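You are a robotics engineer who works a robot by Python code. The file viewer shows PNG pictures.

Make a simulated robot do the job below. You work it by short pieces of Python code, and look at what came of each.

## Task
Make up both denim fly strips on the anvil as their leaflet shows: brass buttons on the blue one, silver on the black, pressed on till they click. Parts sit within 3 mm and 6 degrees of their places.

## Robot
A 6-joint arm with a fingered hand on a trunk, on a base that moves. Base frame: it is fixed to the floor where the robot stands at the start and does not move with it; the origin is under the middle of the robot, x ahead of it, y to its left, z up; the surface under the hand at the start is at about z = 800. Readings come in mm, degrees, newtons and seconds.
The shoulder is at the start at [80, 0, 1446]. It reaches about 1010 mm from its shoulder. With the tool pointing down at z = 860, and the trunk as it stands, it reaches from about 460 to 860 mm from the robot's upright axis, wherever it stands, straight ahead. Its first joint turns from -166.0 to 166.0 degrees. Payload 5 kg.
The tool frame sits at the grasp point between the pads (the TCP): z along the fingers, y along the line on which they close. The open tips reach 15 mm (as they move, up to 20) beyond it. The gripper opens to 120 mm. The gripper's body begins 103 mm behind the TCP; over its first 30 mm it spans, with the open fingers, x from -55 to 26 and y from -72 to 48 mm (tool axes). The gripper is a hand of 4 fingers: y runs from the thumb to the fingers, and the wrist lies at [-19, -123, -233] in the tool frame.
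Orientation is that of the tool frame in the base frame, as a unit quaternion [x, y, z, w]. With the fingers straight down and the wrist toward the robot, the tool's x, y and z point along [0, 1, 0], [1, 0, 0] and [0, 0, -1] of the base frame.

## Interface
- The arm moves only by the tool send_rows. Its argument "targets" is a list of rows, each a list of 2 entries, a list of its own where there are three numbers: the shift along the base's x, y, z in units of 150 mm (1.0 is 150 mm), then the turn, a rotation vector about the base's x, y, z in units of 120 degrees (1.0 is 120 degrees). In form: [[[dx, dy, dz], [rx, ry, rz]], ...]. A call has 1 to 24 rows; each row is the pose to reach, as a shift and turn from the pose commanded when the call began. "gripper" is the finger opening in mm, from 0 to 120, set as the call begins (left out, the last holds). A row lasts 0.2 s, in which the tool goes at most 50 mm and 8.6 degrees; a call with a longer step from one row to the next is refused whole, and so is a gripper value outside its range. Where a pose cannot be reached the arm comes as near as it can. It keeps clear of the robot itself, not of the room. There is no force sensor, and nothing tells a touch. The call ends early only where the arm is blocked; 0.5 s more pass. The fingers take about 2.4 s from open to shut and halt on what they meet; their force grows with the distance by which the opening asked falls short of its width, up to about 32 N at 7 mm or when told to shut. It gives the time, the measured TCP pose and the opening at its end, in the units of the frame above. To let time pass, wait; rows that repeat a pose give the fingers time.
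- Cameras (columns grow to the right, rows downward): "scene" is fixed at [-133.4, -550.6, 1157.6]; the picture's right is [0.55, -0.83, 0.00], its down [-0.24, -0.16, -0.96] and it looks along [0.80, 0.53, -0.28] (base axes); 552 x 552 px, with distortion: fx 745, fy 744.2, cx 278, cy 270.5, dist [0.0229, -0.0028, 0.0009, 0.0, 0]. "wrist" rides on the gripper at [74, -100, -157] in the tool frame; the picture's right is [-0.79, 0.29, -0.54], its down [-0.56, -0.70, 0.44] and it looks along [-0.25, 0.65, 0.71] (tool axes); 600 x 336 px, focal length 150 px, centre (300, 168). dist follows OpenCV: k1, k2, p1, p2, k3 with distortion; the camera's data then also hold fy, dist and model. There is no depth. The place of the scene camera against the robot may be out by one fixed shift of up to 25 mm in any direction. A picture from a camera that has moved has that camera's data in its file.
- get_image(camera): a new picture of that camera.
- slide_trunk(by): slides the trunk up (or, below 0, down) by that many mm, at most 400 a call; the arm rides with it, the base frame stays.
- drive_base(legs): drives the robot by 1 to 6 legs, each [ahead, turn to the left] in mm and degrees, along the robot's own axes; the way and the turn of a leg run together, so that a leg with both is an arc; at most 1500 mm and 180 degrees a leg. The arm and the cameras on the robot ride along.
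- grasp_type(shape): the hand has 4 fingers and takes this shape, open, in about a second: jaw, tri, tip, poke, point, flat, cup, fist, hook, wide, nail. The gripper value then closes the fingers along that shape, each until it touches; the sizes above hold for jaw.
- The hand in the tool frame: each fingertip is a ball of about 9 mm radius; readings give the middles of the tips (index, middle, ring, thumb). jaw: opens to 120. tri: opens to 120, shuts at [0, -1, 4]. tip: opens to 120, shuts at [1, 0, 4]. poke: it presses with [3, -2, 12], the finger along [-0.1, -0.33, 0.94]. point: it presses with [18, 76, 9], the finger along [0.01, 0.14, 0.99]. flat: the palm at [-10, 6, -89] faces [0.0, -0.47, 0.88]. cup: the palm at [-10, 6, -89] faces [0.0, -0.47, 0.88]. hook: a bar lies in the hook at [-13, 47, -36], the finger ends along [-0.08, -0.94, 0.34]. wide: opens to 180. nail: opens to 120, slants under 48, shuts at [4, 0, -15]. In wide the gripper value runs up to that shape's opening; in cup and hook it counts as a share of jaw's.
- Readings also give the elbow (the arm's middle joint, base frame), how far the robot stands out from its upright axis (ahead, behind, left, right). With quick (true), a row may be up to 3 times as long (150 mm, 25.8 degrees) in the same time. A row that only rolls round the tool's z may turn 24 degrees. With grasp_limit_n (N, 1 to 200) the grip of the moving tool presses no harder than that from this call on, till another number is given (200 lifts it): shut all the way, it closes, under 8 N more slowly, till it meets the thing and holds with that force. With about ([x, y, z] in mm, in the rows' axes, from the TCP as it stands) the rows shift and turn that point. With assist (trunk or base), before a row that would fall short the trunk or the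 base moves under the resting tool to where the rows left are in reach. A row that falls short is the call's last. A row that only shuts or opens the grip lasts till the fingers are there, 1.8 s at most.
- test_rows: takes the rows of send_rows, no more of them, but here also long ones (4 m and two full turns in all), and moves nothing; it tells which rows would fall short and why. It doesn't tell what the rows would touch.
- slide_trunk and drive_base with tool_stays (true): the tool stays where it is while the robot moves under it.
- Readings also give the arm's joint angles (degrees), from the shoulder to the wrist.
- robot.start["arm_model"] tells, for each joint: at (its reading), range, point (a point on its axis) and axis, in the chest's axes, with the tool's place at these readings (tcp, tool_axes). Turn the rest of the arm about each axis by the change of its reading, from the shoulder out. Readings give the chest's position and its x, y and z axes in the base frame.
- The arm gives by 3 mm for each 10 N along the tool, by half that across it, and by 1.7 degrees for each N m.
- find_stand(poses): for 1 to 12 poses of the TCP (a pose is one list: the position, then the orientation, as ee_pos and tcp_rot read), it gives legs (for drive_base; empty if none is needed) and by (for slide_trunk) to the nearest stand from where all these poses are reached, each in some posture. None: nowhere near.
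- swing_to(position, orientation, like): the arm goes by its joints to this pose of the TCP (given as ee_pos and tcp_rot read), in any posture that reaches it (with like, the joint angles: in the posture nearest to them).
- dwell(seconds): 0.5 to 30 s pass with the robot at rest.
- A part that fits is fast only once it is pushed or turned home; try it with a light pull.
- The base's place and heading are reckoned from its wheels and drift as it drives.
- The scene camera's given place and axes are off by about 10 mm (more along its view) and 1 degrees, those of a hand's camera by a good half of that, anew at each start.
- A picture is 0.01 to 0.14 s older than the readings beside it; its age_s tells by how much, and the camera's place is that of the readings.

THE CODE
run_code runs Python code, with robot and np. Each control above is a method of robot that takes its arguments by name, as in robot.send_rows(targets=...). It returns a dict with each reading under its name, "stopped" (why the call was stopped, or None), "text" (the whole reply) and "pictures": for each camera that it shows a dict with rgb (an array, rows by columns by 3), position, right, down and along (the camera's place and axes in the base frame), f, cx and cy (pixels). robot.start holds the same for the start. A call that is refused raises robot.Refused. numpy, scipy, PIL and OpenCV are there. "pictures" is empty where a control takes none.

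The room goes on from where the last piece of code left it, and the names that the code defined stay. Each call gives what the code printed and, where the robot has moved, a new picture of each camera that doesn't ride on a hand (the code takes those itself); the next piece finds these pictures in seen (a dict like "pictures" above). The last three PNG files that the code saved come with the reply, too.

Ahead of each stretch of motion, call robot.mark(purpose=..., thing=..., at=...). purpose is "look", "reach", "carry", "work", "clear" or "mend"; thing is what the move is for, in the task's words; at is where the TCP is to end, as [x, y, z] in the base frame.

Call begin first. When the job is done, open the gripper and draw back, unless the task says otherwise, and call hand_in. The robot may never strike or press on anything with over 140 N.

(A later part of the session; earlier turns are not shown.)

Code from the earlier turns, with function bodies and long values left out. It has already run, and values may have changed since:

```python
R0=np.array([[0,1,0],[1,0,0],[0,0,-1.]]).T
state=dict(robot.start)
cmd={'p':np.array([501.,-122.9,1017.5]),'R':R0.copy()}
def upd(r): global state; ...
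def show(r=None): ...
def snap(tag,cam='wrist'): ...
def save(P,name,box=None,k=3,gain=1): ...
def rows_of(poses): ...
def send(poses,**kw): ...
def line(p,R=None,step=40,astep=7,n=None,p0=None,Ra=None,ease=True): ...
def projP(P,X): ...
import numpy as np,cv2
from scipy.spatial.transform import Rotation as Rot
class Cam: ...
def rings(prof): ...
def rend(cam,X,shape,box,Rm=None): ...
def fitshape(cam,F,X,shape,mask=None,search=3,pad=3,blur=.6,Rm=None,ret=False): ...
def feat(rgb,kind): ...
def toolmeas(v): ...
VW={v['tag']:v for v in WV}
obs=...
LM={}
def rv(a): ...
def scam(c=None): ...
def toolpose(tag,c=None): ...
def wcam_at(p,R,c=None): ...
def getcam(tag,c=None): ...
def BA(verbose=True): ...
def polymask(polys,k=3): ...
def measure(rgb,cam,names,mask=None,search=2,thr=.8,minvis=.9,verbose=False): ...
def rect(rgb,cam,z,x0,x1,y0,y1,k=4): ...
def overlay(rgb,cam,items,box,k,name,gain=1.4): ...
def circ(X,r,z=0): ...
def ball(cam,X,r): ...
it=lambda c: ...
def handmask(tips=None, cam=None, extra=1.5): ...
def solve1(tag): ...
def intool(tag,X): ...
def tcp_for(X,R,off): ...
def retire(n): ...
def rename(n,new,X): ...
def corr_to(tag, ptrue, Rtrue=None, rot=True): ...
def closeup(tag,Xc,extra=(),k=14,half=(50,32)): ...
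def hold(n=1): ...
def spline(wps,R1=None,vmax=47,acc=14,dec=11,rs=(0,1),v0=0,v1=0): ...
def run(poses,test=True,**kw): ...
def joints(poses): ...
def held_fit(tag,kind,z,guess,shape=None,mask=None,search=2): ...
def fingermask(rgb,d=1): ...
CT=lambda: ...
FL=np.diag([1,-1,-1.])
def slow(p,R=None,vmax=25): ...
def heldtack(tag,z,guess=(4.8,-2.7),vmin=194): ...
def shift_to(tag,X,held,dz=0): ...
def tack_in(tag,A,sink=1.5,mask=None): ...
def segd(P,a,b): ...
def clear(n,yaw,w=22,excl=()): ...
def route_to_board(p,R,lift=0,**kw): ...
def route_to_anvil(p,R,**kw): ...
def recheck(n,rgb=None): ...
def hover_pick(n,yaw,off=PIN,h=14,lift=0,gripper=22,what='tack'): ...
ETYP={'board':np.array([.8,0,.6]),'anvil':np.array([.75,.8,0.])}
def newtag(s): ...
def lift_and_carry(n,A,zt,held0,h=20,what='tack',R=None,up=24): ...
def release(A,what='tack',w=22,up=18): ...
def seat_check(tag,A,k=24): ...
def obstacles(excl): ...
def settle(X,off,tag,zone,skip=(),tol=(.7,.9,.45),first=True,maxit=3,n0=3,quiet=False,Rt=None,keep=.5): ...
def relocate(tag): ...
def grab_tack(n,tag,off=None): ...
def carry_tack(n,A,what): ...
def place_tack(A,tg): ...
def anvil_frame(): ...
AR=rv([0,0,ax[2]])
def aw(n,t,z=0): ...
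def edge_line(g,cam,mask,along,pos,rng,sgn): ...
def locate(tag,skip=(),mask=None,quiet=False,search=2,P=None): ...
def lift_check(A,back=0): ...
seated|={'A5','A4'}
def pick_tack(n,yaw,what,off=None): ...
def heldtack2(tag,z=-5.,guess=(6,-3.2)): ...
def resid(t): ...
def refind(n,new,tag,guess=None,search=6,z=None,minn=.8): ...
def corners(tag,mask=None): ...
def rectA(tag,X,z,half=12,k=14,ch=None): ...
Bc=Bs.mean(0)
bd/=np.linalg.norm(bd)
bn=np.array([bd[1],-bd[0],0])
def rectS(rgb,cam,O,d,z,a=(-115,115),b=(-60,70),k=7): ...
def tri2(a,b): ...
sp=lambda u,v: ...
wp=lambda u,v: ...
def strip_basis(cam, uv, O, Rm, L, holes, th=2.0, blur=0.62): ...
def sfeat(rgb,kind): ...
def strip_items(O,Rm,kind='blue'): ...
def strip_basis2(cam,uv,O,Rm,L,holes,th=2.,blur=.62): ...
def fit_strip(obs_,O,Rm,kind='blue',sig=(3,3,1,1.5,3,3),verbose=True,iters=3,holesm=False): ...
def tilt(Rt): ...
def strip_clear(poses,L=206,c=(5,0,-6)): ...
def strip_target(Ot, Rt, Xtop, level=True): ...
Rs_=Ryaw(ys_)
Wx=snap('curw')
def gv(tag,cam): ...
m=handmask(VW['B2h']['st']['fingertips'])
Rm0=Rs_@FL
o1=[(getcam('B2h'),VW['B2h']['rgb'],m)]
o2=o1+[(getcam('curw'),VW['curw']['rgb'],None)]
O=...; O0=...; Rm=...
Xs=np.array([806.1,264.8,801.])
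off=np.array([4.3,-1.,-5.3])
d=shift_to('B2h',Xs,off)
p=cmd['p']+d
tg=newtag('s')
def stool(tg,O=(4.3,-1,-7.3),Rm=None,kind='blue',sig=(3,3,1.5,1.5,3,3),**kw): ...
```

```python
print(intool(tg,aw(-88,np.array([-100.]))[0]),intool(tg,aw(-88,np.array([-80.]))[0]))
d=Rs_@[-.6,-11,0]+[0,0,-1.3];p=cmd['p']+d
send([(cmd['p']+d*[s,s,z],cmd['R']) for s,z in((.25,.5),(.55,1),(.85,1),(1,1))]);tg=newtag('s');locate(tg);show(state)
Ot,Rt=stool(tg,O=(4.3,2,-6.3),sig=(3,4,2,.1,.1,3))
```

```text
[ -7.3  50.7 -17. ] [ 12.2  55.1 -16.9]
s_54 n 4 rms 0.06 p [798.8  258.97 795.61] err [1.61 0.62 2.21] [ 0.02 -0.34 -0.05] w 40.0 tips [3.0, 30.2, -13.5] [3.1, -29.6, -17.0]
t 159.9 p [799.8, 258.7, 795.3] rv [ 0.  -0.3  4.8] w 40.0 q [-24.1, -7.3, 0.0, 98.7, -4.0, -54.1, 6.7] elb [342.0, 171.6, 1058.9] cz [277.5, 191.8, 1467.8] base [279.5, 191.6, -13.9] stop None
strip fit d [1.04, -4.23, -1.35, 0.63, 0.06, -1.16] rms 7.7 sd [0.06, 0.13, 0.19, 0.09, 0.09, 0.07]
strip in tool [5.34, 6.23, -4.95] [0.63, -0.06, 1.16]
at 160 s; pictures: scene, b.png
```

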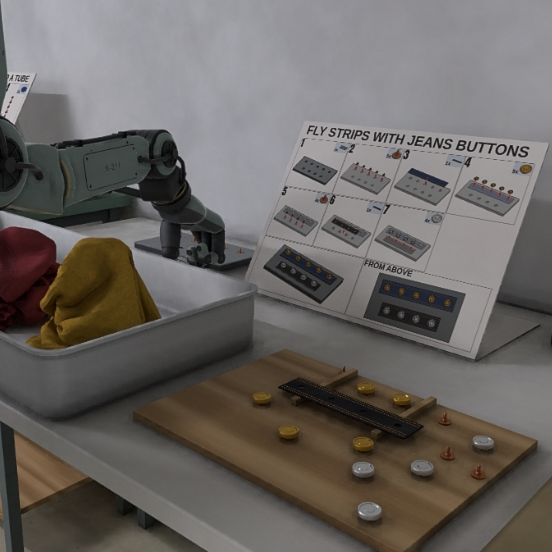

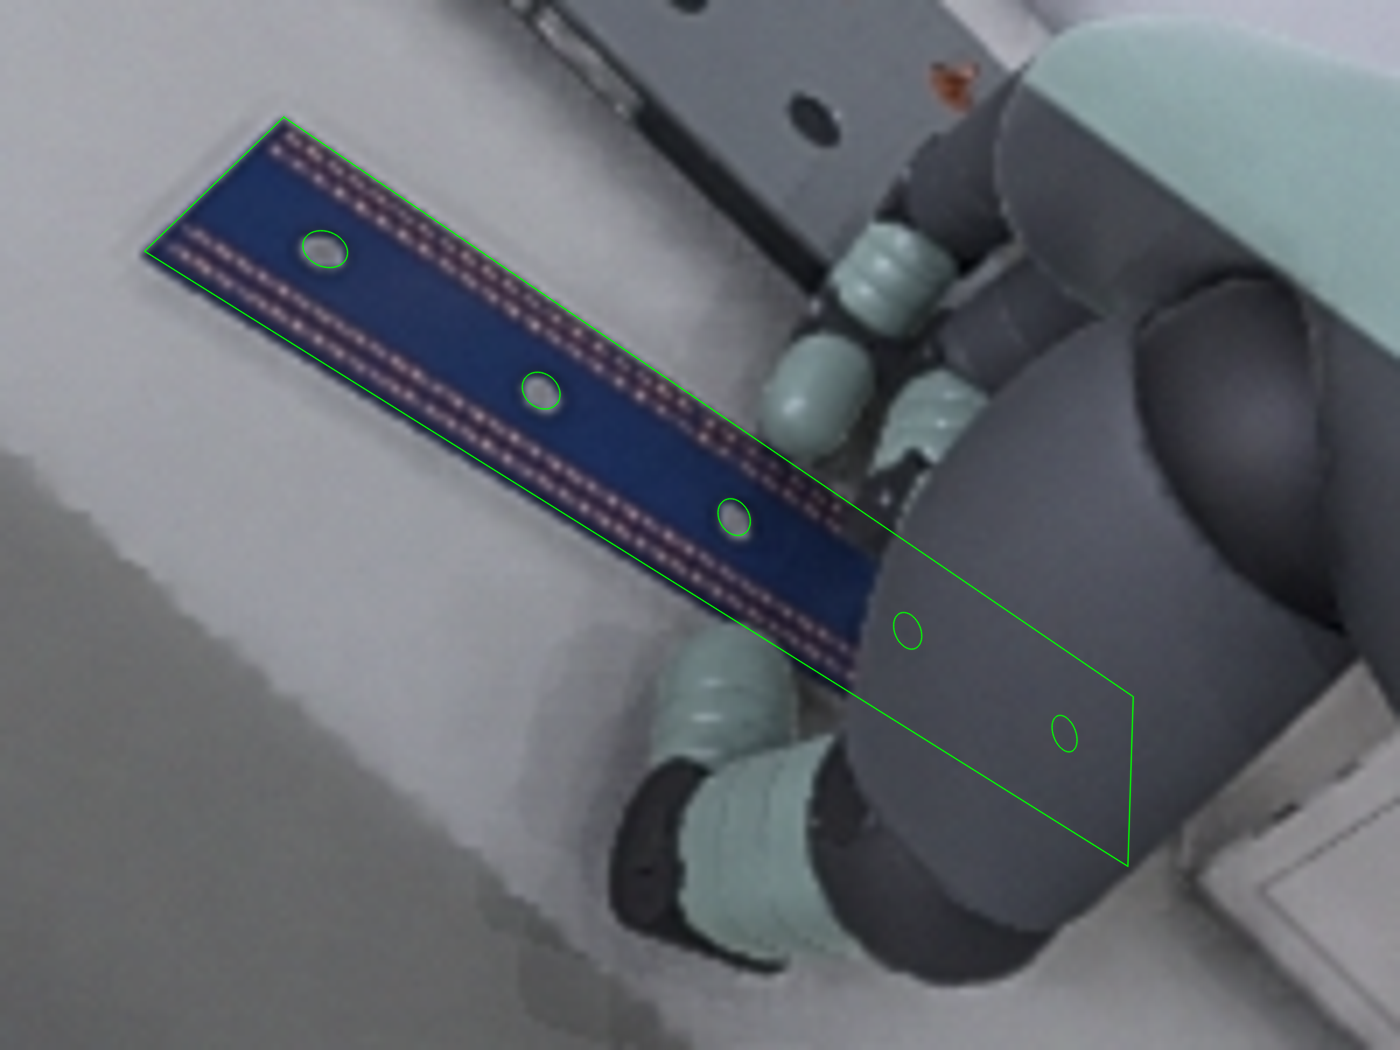

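```python
p=cmd['p']+[0,0,-.9]
send([(p,cmd['R'])]*2,gripper=0,grasp_limit_n=5);tg=newtag('g');locate(tg);show(state)
Ot,Rt=stool(tg,O=(5,0,-6.),sig=(3,4,2,1,1,3))
```

```text
g_55 n 4 rms 0.04 p [797.26 259.18 795.3 ] err [0.07 0.84 2.8 ] [-0.   -0.15 -0.08] w 29.9 tips [3.8, 24.2, -15.0] [3.2, -26.2, -16.0]
t 161.7 p [798.3, 259.6, 795.1] rv [-0.1 -0.1  4.9] w 29.9 q [-24.0, -7.4, 0.0, 98.7, -3.9, -54.2, 6.5] elb [341.4, 167.2, 1060.4] cz [277.3, 191.9, 1467.9] base [279.4, 191.6, -13.9] stop None
strip fit d [0.28, 0.01, 0.99, 1.97, -0.35, -3.37] rms 7.4 sd [0.07, 0.1, 0.15, 0.14, 0.14, 0.09]
strip in tool [5.28, -0.01, -6.99] [1.97, 0.35, 3.37]
at 162 s; pictures: scene, b.png
```

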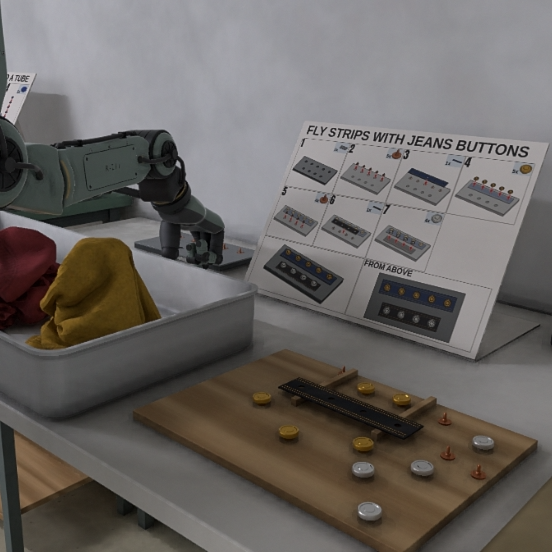

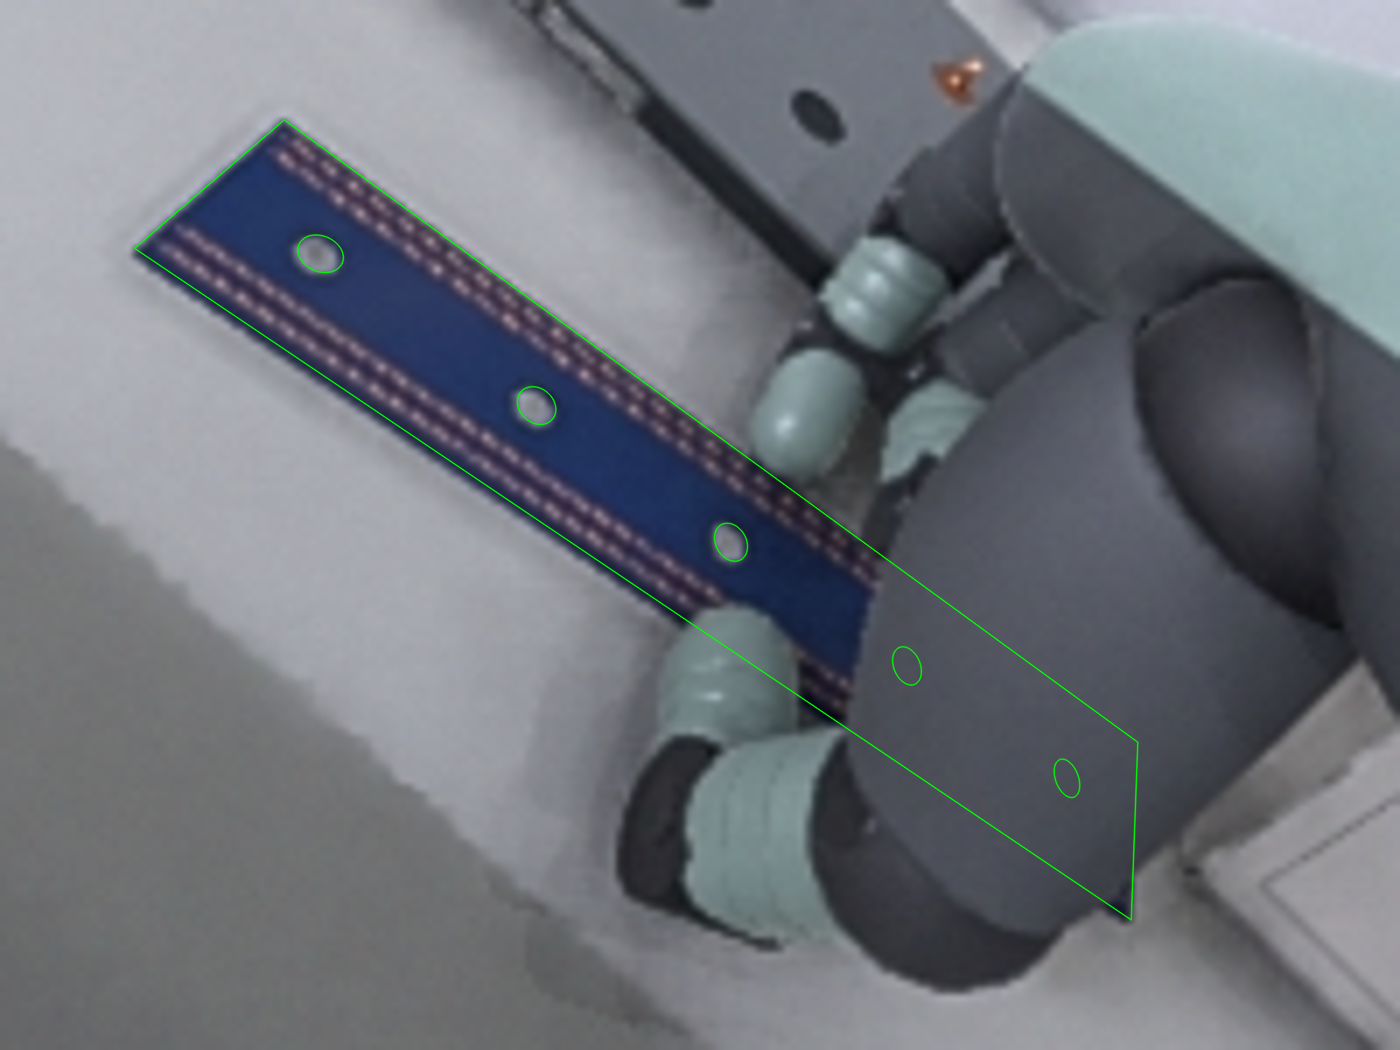

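```python
Xtop=aw(0,0,2.)
t_,R_=strip_target(Ot,Rt,Xtop,level=False)
robot.mark(purpose='carry',thing='blue fly strip',at=t_.tolist())
c=cmd['p'].copy()
send([(c+[0,0,z],cmd['R']) for z in(4,11,19,27,34,38)]);tg=newtag('l');locate(tg);show(state)
Ot,Rt=stool(tg,O=Ot,Rm=Rt,sig=(3,3,2,2,3,3))
t_,R_=strip_target(Ot,Rt,Xtop,level=False);print(t_,Rot.from_matrix(R_@R0.T).as_rotvec(degrees=True))
```

```text
l_56 n 4 rms 0.06 p [796.56 259.46 832.  ] err [-0.63  1.11  1.5 ] [-0.01 -0.15 -0.09] w 29.2 tips [3.8, 23.4, -14.2] [3.2, -26.2, -16.0]
t 163.3 p [797.0, 260.5, 831.6] rv [-0.1 -0.1  4.9] w 29.2 q [-24.1, -7.8, 0.0, 105.2, -3.8, -60.4, 6.2] elb [339.1, 168.2, 1059.1] cz [277.7, 191.9, 1467.8] base [279.5, 191.6, -13.9] stop None
strip fit d [0.0, -0.11, -0.52, 0.51, 1.88, 0.53] rms 7.8 sd [0.13, 0.12, 0.17, 0.2, 0.18, 0.12]
strip in tool [5.28, 0.08, -6.46] [2.53, -1.5, 2.81]
[958.9 340.4 810.3] [ 0.  0. -5.]
at 163 s; pictures: scene, b.png
```

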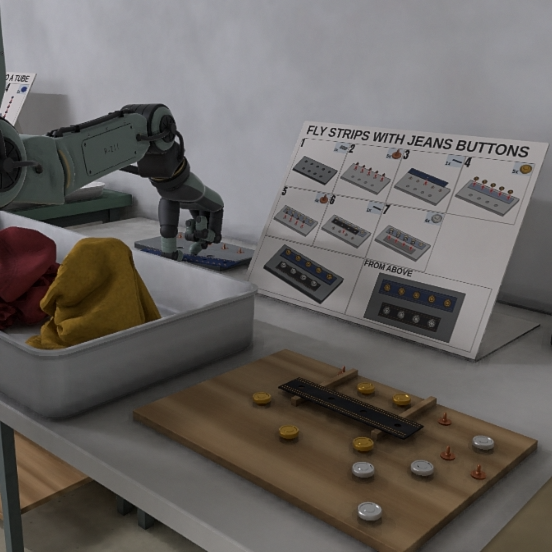

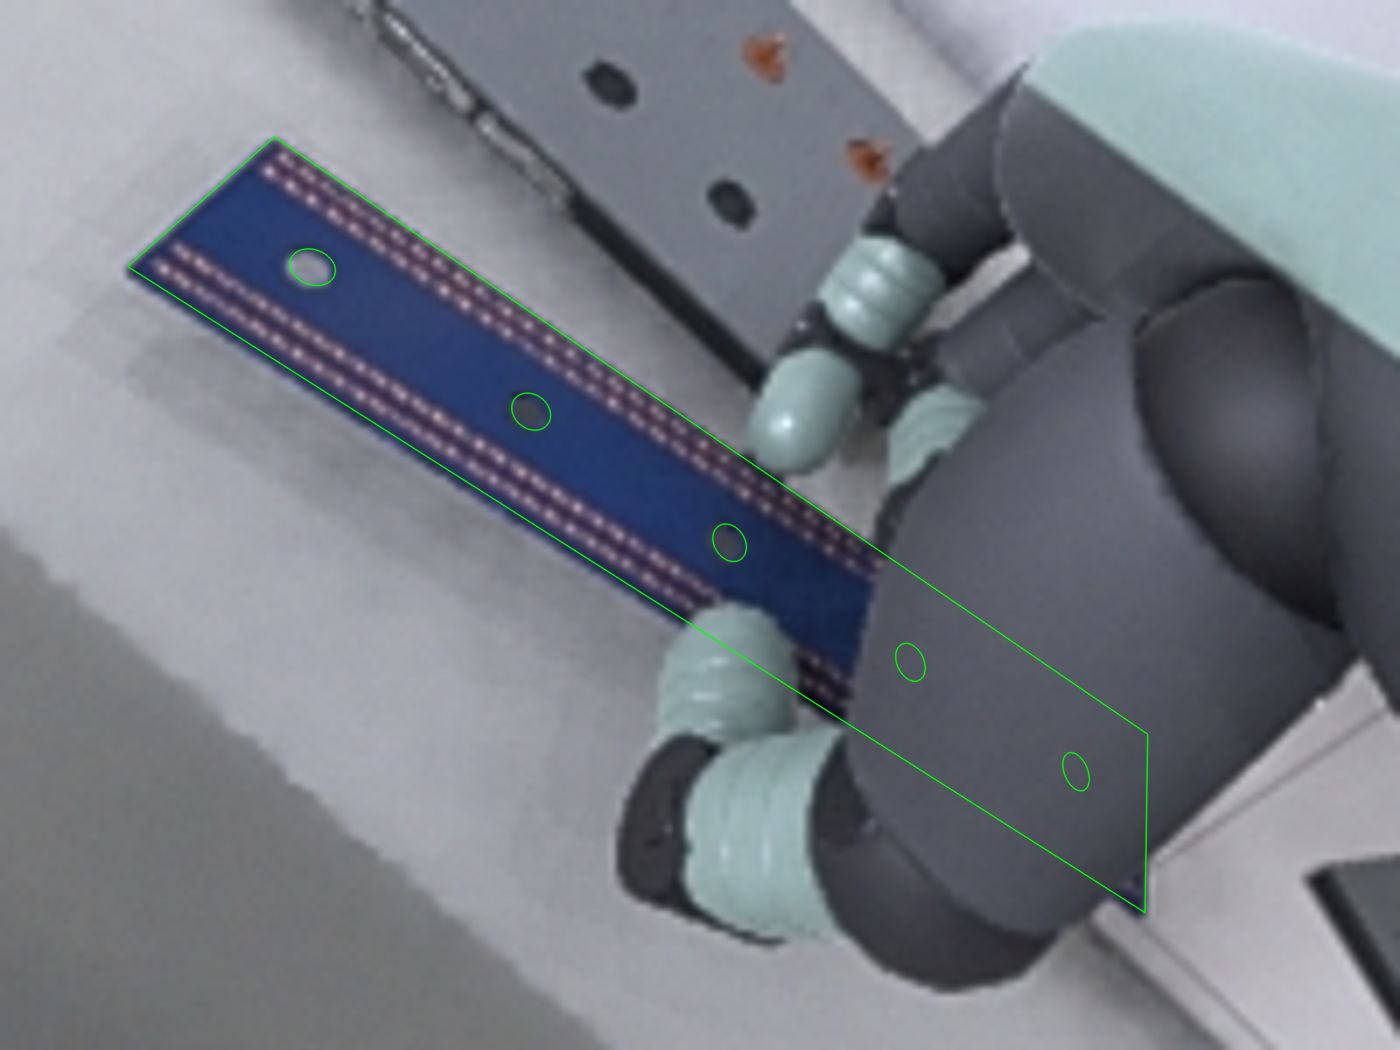

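```python
t_,R_=strip_target(Ot,Rt,Xtop,level=True);print(t_,Rot.from_matrix(R_@R0.T).as_rotvec(degrees=True))
h=t_-ETYP['anvil']+[0,0,18]
ps_=spline([(cmd['p']+h)/2+[0,0,4],h],R_,vmax=30,acc=9,dec=7,rs=(0,.9));print(len(ps_))
run(ps_)
seated_save=set(seated)
tg=newtag('h');locate(tg,skip=['A1','A2','A3','A4','A5']);show(state)
Ot,Rt=stool(tg,O=Ot,Rm=Rt,sig=(3,3,2,2,4,3),holesm=True)
def strip_err(tg,Ot,Rt,names,holes):
    p,R=toolpose(tg);out=[]
    for A,a in zip(names,holes):
        X=p+R@(Ot+Rt[:,0]*a);out.append((X-LM[A])@AR)
    return np.array(out)
print(strip_err(tg,Ot,Rt,['A1','A2','A3','A4','A5'],[84,42,0,-42,-84]))
_=closeup(tg,LM['A3'],strip_items(toolpose(tg)[0]+toolpose(tg)[1]@Ot,toolpose(tg)[1]@Rt)[:0],k=10,half=(60,30))
```

```text
[958.9 340.6 810.2] [ 1.6 -0.1 -5. ]
10
h_57 n 3 rms 0.07 p [958.25 339.12 829.35] err [ 0.42 -0.8   1.58] [ 0.01 -0.17 -0.23] w 29.2 tips [3.8, 23.4, -14.2] [3.2, -26.2, -16.0]
t 165.9 p [958.2, 338.8, 828.7] rv [ 1.6 -0.3 -5.3] w 29.2 q [-31.6, 17.9, 0.0, 73.5, -14.9, -56.9, 27.8] elb [507.8, 221.3, 1090.1] cz [277.5, 191.9, 1467.8] base [279.4, 191.6, -13.9] stop None
strip fit d [-0.01, 0.19, 0.0, 0.0, 1.26, 0.33] rms 8.6 sd [0.22, 0.15, 0.21, 0.25, 0.26, 0.17]
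strip in tool [5.28, -0.12, -6.47] [2.57, -2.75, 2.44]
[[-0.9 -1.6 19.4]
 [-0.8 -1.6 20.3]
 [-0.7 -1.6 21.2]
 [-0.6 -1.6 22.1]
 [-0.4 -1.6 23. ]]
at 166 s; pictures: scene, b.png, c_h_57.png
```

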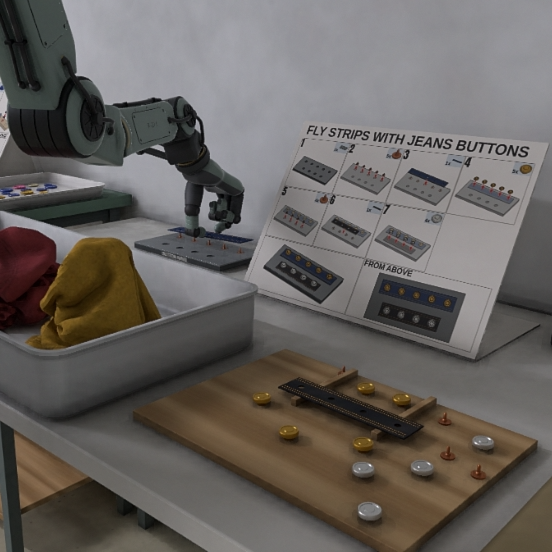

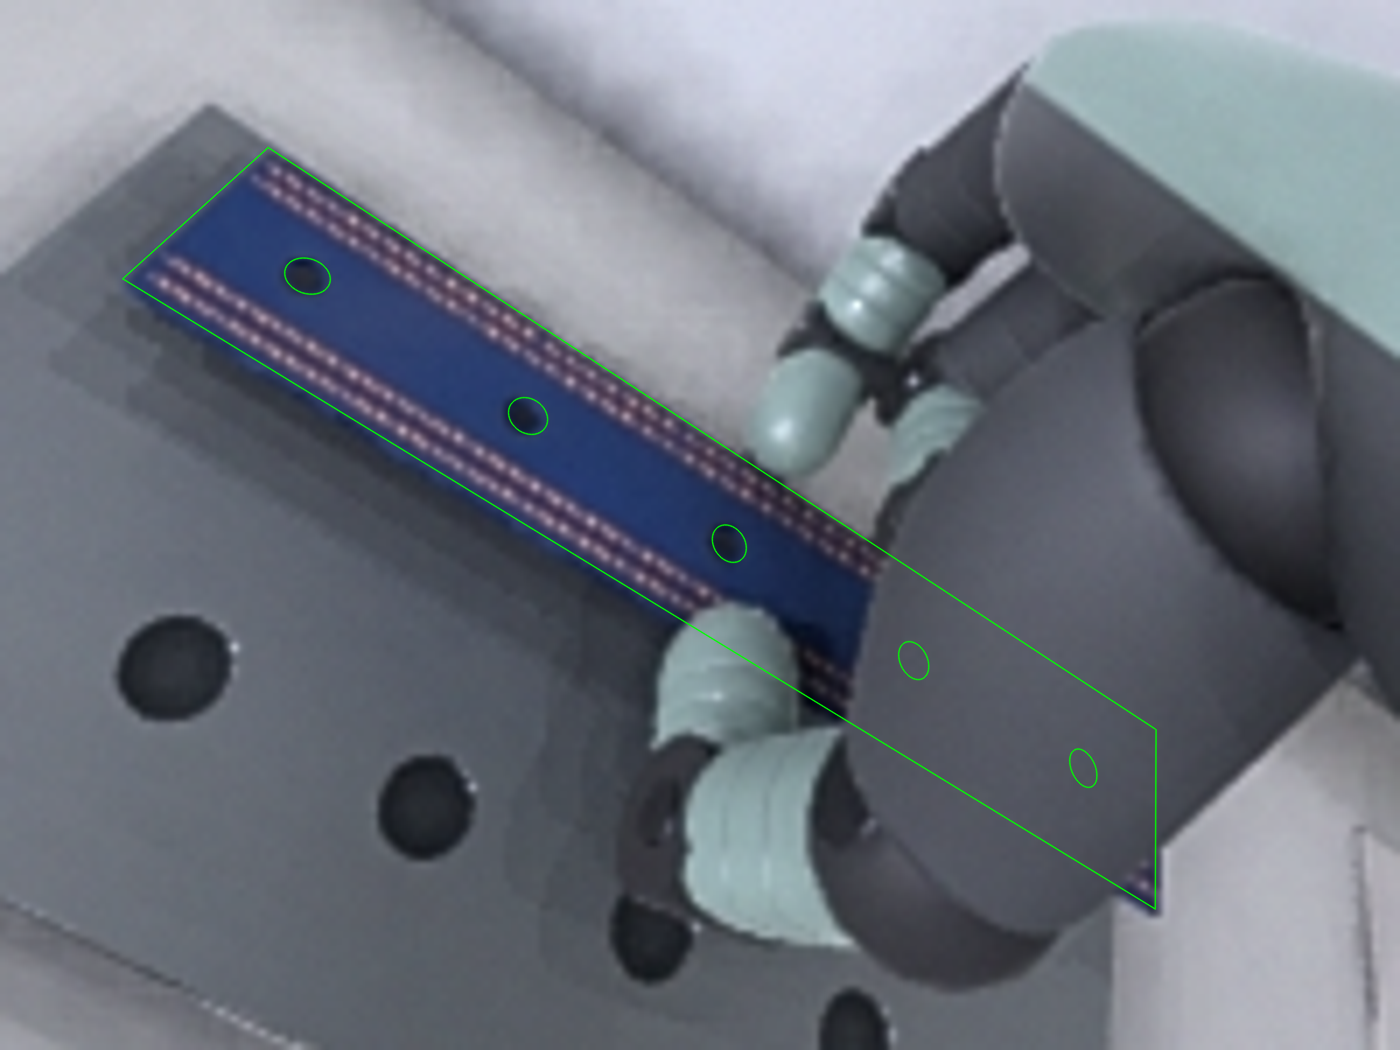

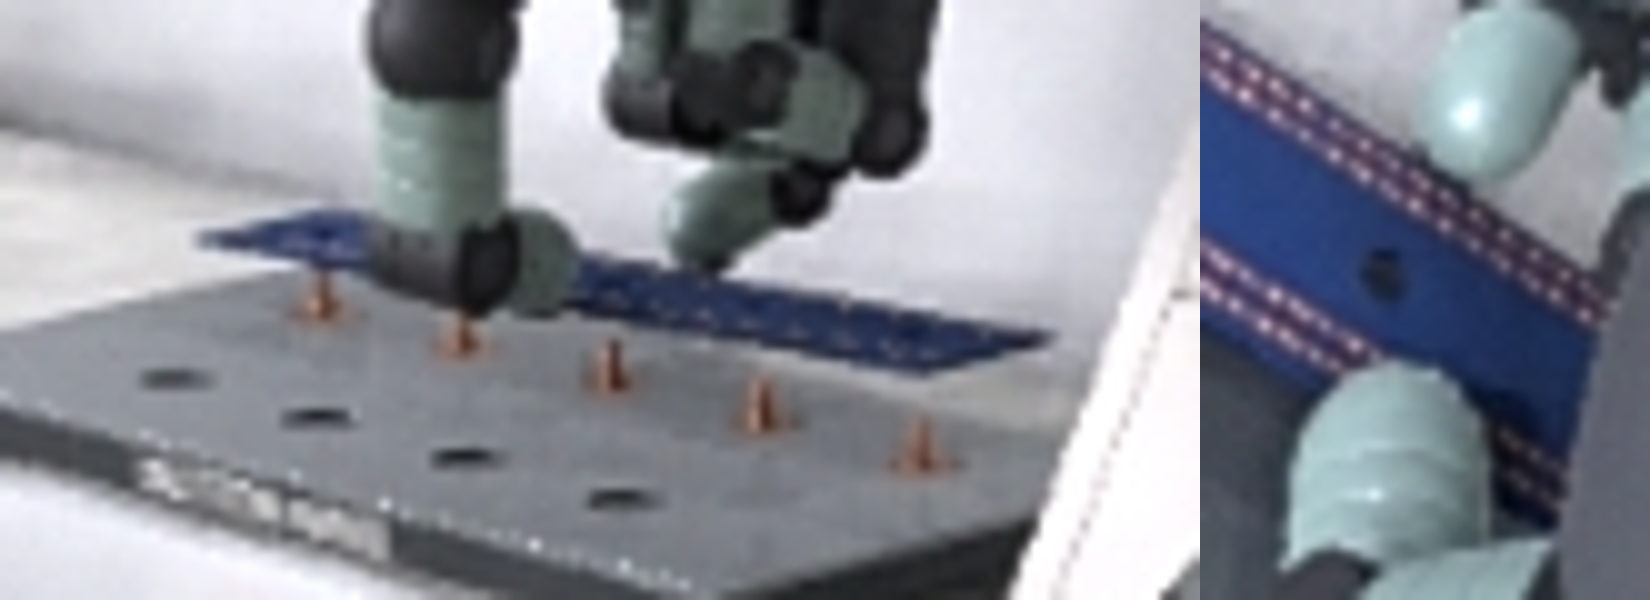

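```python
def strip_move(tg,Ot,Rt,Xtop,gain=1.,extra_tilt=0):
    p,R=toolpose(tg);w=R@Rt[:,0];t_=AR[:,1]
    dR=Rot.from_rotvec(np.cross(w,t_)*gain).as_matrix()
    R2=dR@R;p2=Xtop-R2@Ot
    return cmd['p']+(p2-p)*gain,dR@cmd['R']
p,R=strip_move(tg,Ot,Rt,aw(0,0,13.3));print(p-cmd['p'])
send(line(p,R,n=2,ease=False))
tg=newtag('s');locate(tg,skip=['A1','A2','A3','A4','A5'])
Ot,Rt=stool(tg,O=Ot,Rm=Rt,sig=(3,3,2,2,4,3),holesm=True)
print(strip_err(tg,Ot,Rt,['A1','A2','A3','A4','A5'],[84,42,0,-42,-84]))
_=closeup(tg,LM['A3'],k=10,half=(60,30))
overlay(VW[tg]['rgb'],getcam(tg),[(LM[A]+[0,0,9.5],(255,255,0)) for A in('A1','A2','A3')],(220,140,320,215),14,'b.png',1.8);
```

```text
[ 0.9  1.6 -8. ]
s_58 n 4 rms 0.06 p [957.93 341.44 820.41] err [-0.78 -0.11  0.62] [-0.15 -0.16 -0.07] w 29.2 tips [3.8, 23.4, -14.2] [3.2, -26.2, -16.0]
strip fit d [0.47, -1.03, -1.41, -0.93, 0.68, -0.23] rms 7.3 sd [0.27, 0.19, 0.26, 0.3, 0.32, 0.21]
strip in tool [5.64, 0.87, -5.0] [1.65, -3.45, 2.64]
[[-0.3  1.   9.6]
 [-0.3  1.  10.3]
 [-0.3  1.  10.9]
 [-0.4  1.  11.5]
 [-0.4  1.  12.1]]
at 167 s; pictures: scene, c_s_58.png, b.png
```

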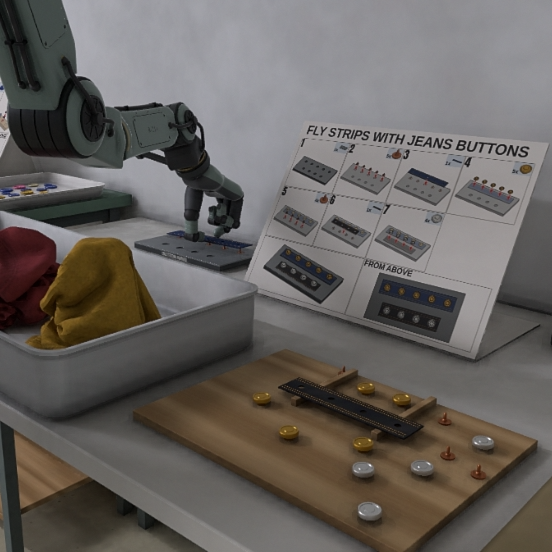

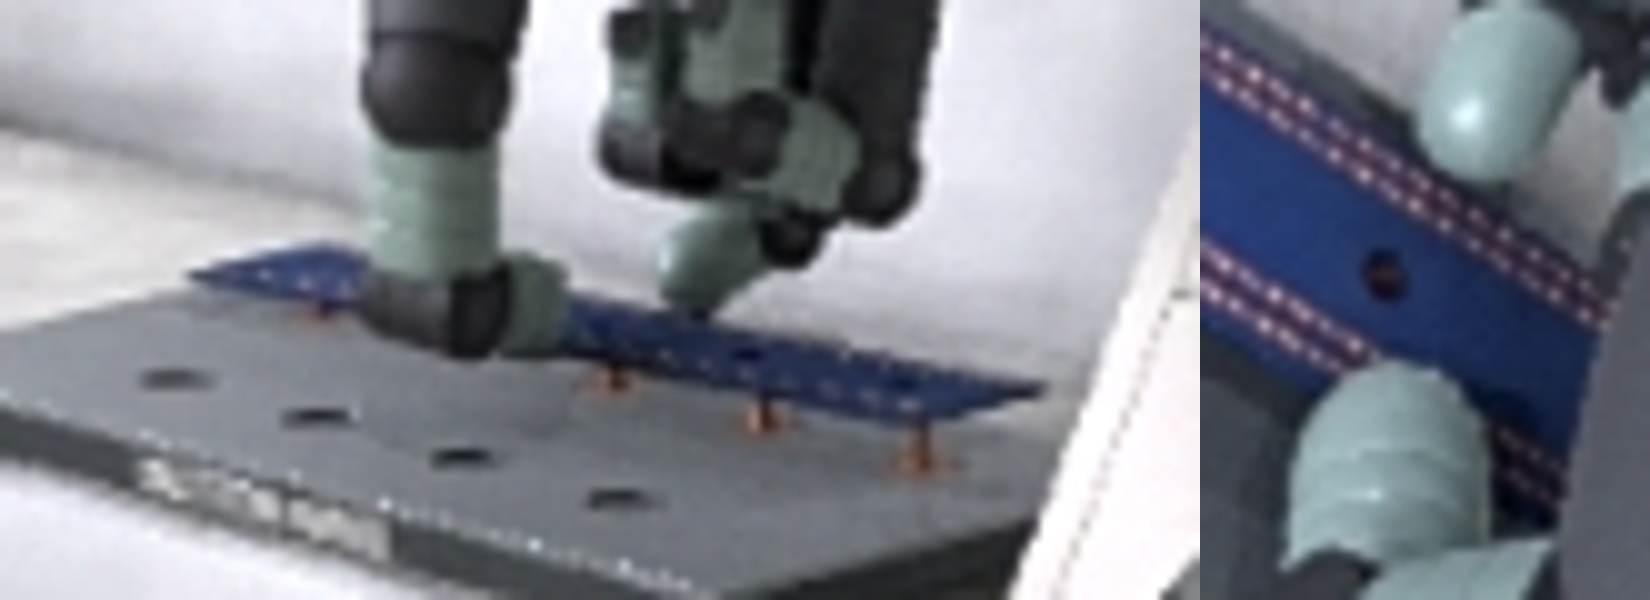

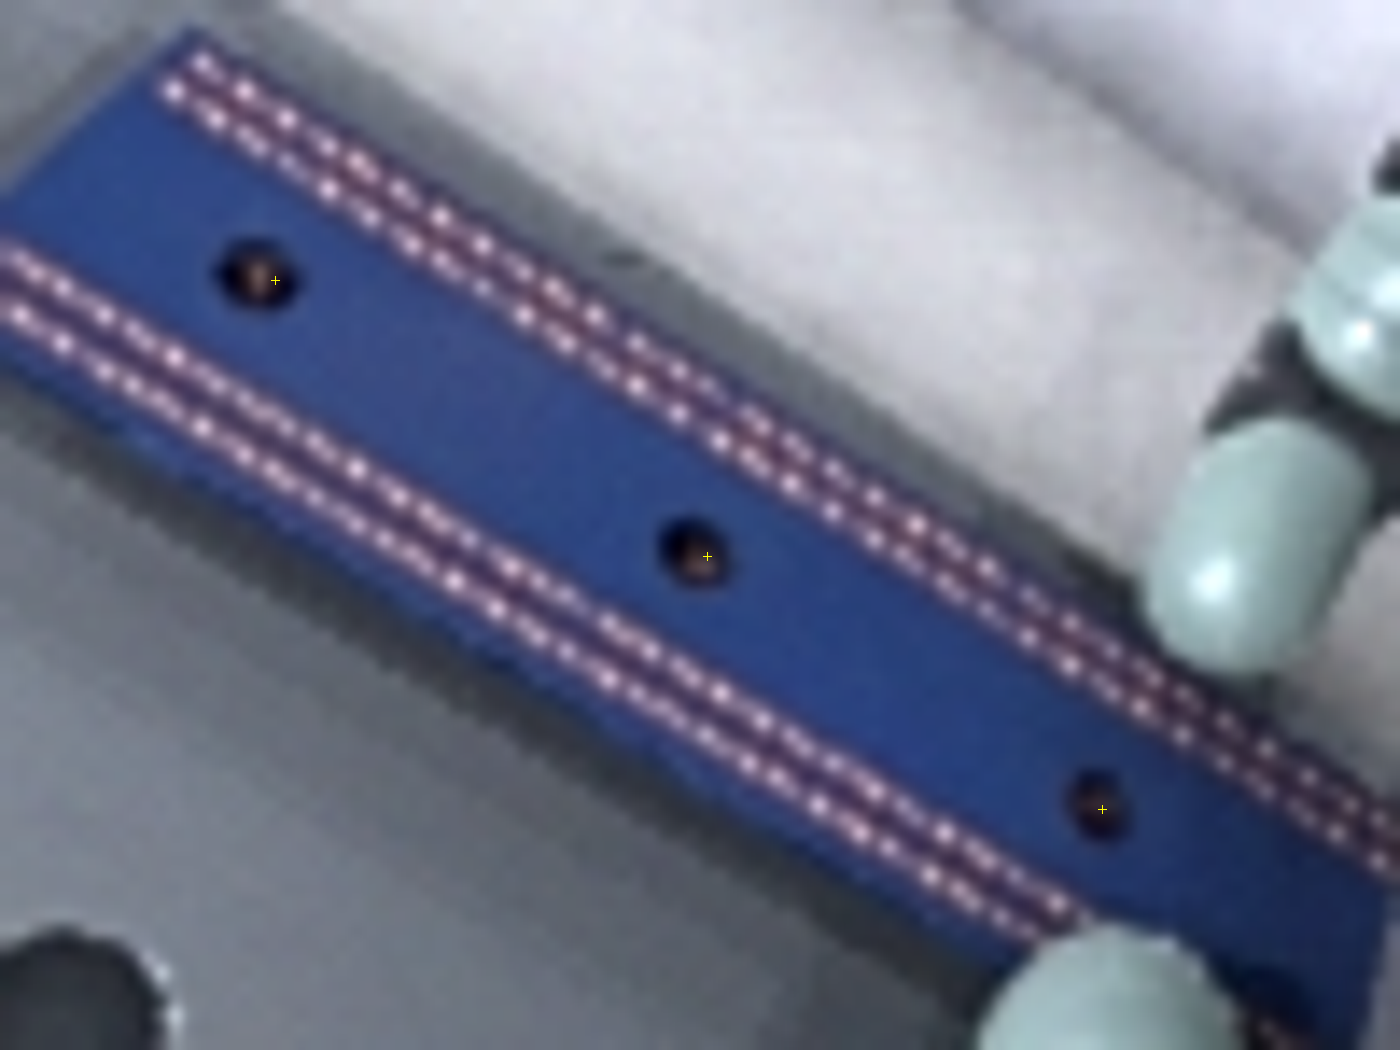

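```python
p=cmd['p']+AR@[.6,-.6,-9.6]
send(line(p,n=3,ease=False))
tg=newtag('s');locate(tg,skip=['A1','A2','A3','A4','A5'])
Ot,Rt=stool(tg,O=Ot,Rm=Rt,sig=(3,3,2,2,4,3),holesm=True)
print(strip_err(tg,Ot,Rt,['A1','A2','A3','A4','A5'],[84,42,0,-42,-84]))
_=closeup(tg,LM['A3'],k=10,half=(60,30))
overlay(VW[tg]['rgb'],getcam(tg),[(LM[A]+[0,0,9.5],(255,255,0)) for A in('A1','A2','A3')],(220,140,320,215),14,'b.png',1.8);
```

```text
s_59 n 4 rms 0.05 p [959.24 342.23 811.86] err [0.01 1.37 1.68] [-0.23 -0.16 -0.06] w 29.2 tips [3.8, 23.4, -14.2] [3.2, -26.2, -16.0]
strip fit d [-0.52, 0.73, 1.41, 0.81, -2.07, 0.21] rms 6.6 sd [0.25, 0.2, 0.28, 0.31, 0.31, 0.21]
strip in tool [5.24, 0.15, -6.45] [2.41, -1.36, 2.48]
[[-0.   1.5  5.5]
 [ 0.1  1.5  4.6]
 [ 0.2  1.5  3.8]
 [ 0.2  1.5  2.9]
 [ 0.3  1.5  2.1]]
at 168 s; pictures: scene, c_s_59.png, b.png
```

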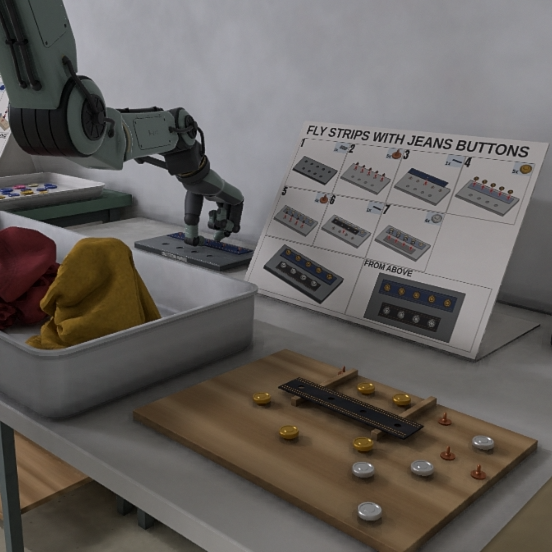

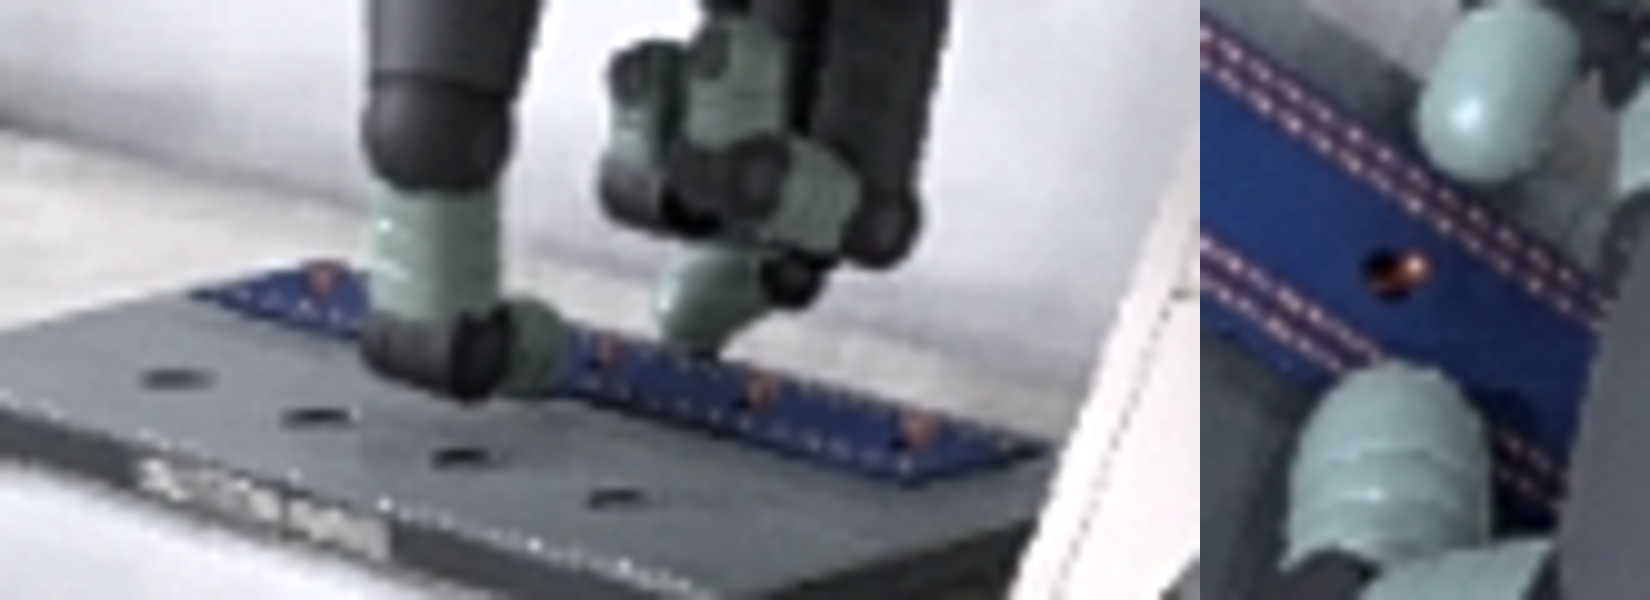

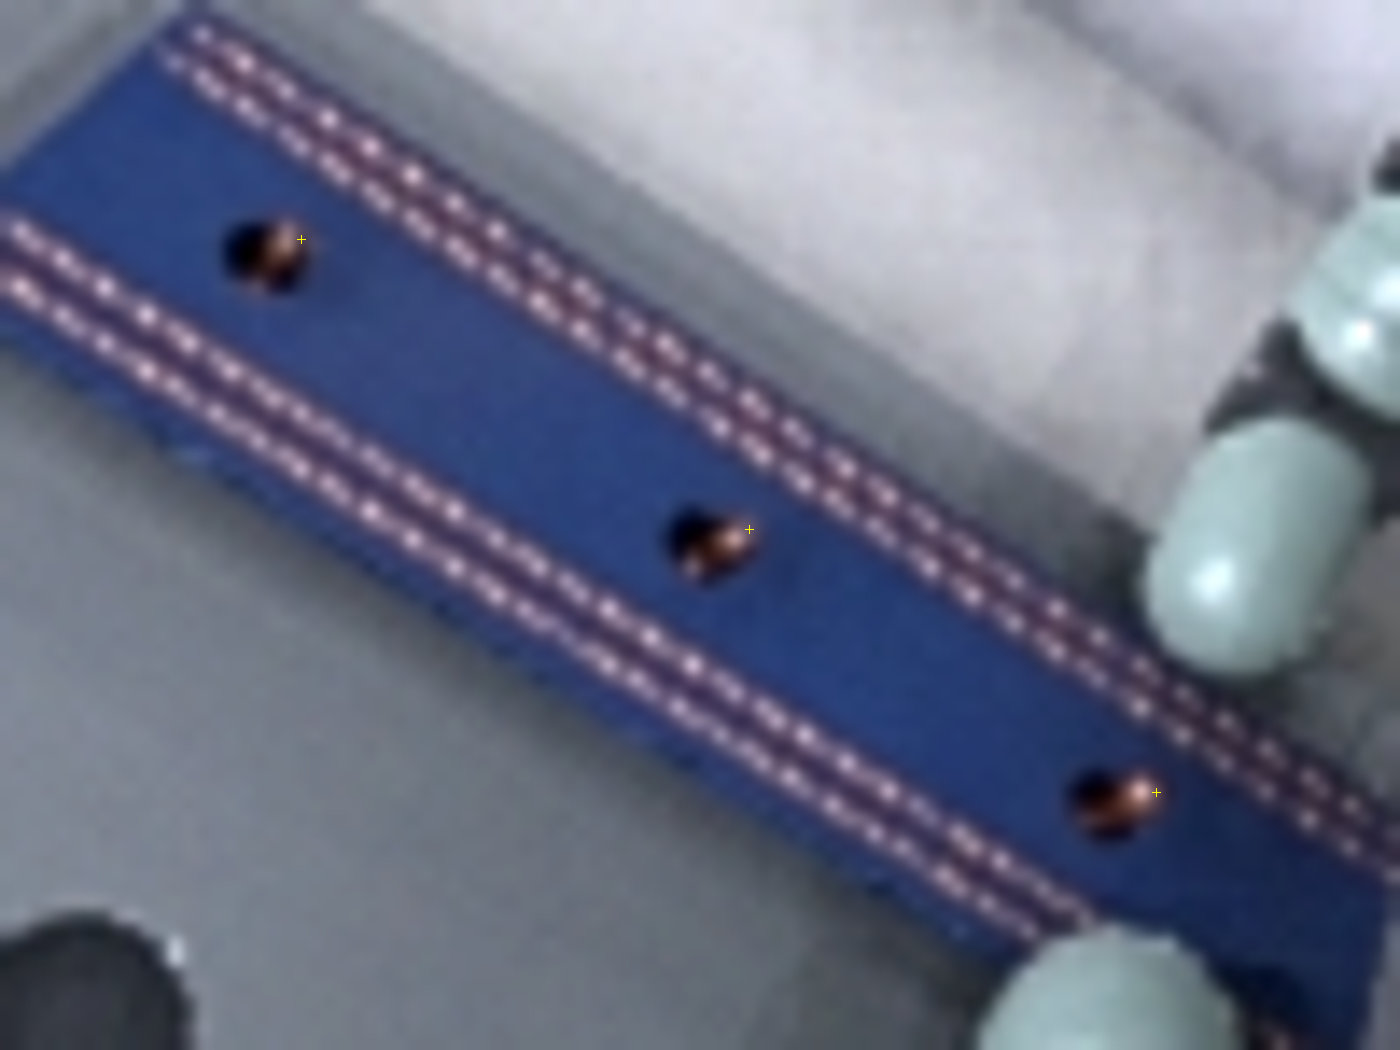

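```python
p,R=strip_move(tg,Ot,Rt,aw(0,0,2.3),gain=.9);print(p-cmd['p'])
send(line(p,R,n=1,ease=False))
tg=newtag('s');locate(tg,skip=['A1','A2','A3','A4','A5'])
Ot,Rt=stool(tg,O=Ot,Rm=Rt,sig=(3,3,2,2,4,3),holesm=True)
print(strip_err(tg,Ot,Rt,['A1','A2','A3','A4','A5'],[84,42,0,-42,-84]))
_=closeup(tg,LM['A3'],k=10,half=(60,30))
overlay(VW[tg]['rgb'],getcam(tg),[(LM[A]+[0,0,9.5],(255,255,0)) for A in('A1','A2','A3')],(220,140,320,215),14,'b.png',1.8);
```

```text
[-0.3 -1.4 -1.2]
s_60 n 4 rms 0.12 p [958.89 340.86 811.76] err [0.01 1.41 2.82] [ 0.17 -0.27  0.01] w 29.2 tips [3.8, 23.4, -14.2] [3.2, -26.2, -16.0]
strip fit d [-0.04, 0.35, 0.69, 0.3, -0.7, 0.08] rms 6.3 sd [0.26, 0.23, 0.31, 0.33, 0.33, 0.23]
strip in tool [5.23, -0.17, -7.16] [2.69, -0.65, 2.42]
[[-0.5  0.1  6.1]
 [-0.4  0.1  5.2]
 [-0.3  0.1  4.3]
 [-0.2  0.1  3.4]
 [-0.1  0.1  2.5]]
at 169 s; pictures: scene, c_s_60.png, b.png
```

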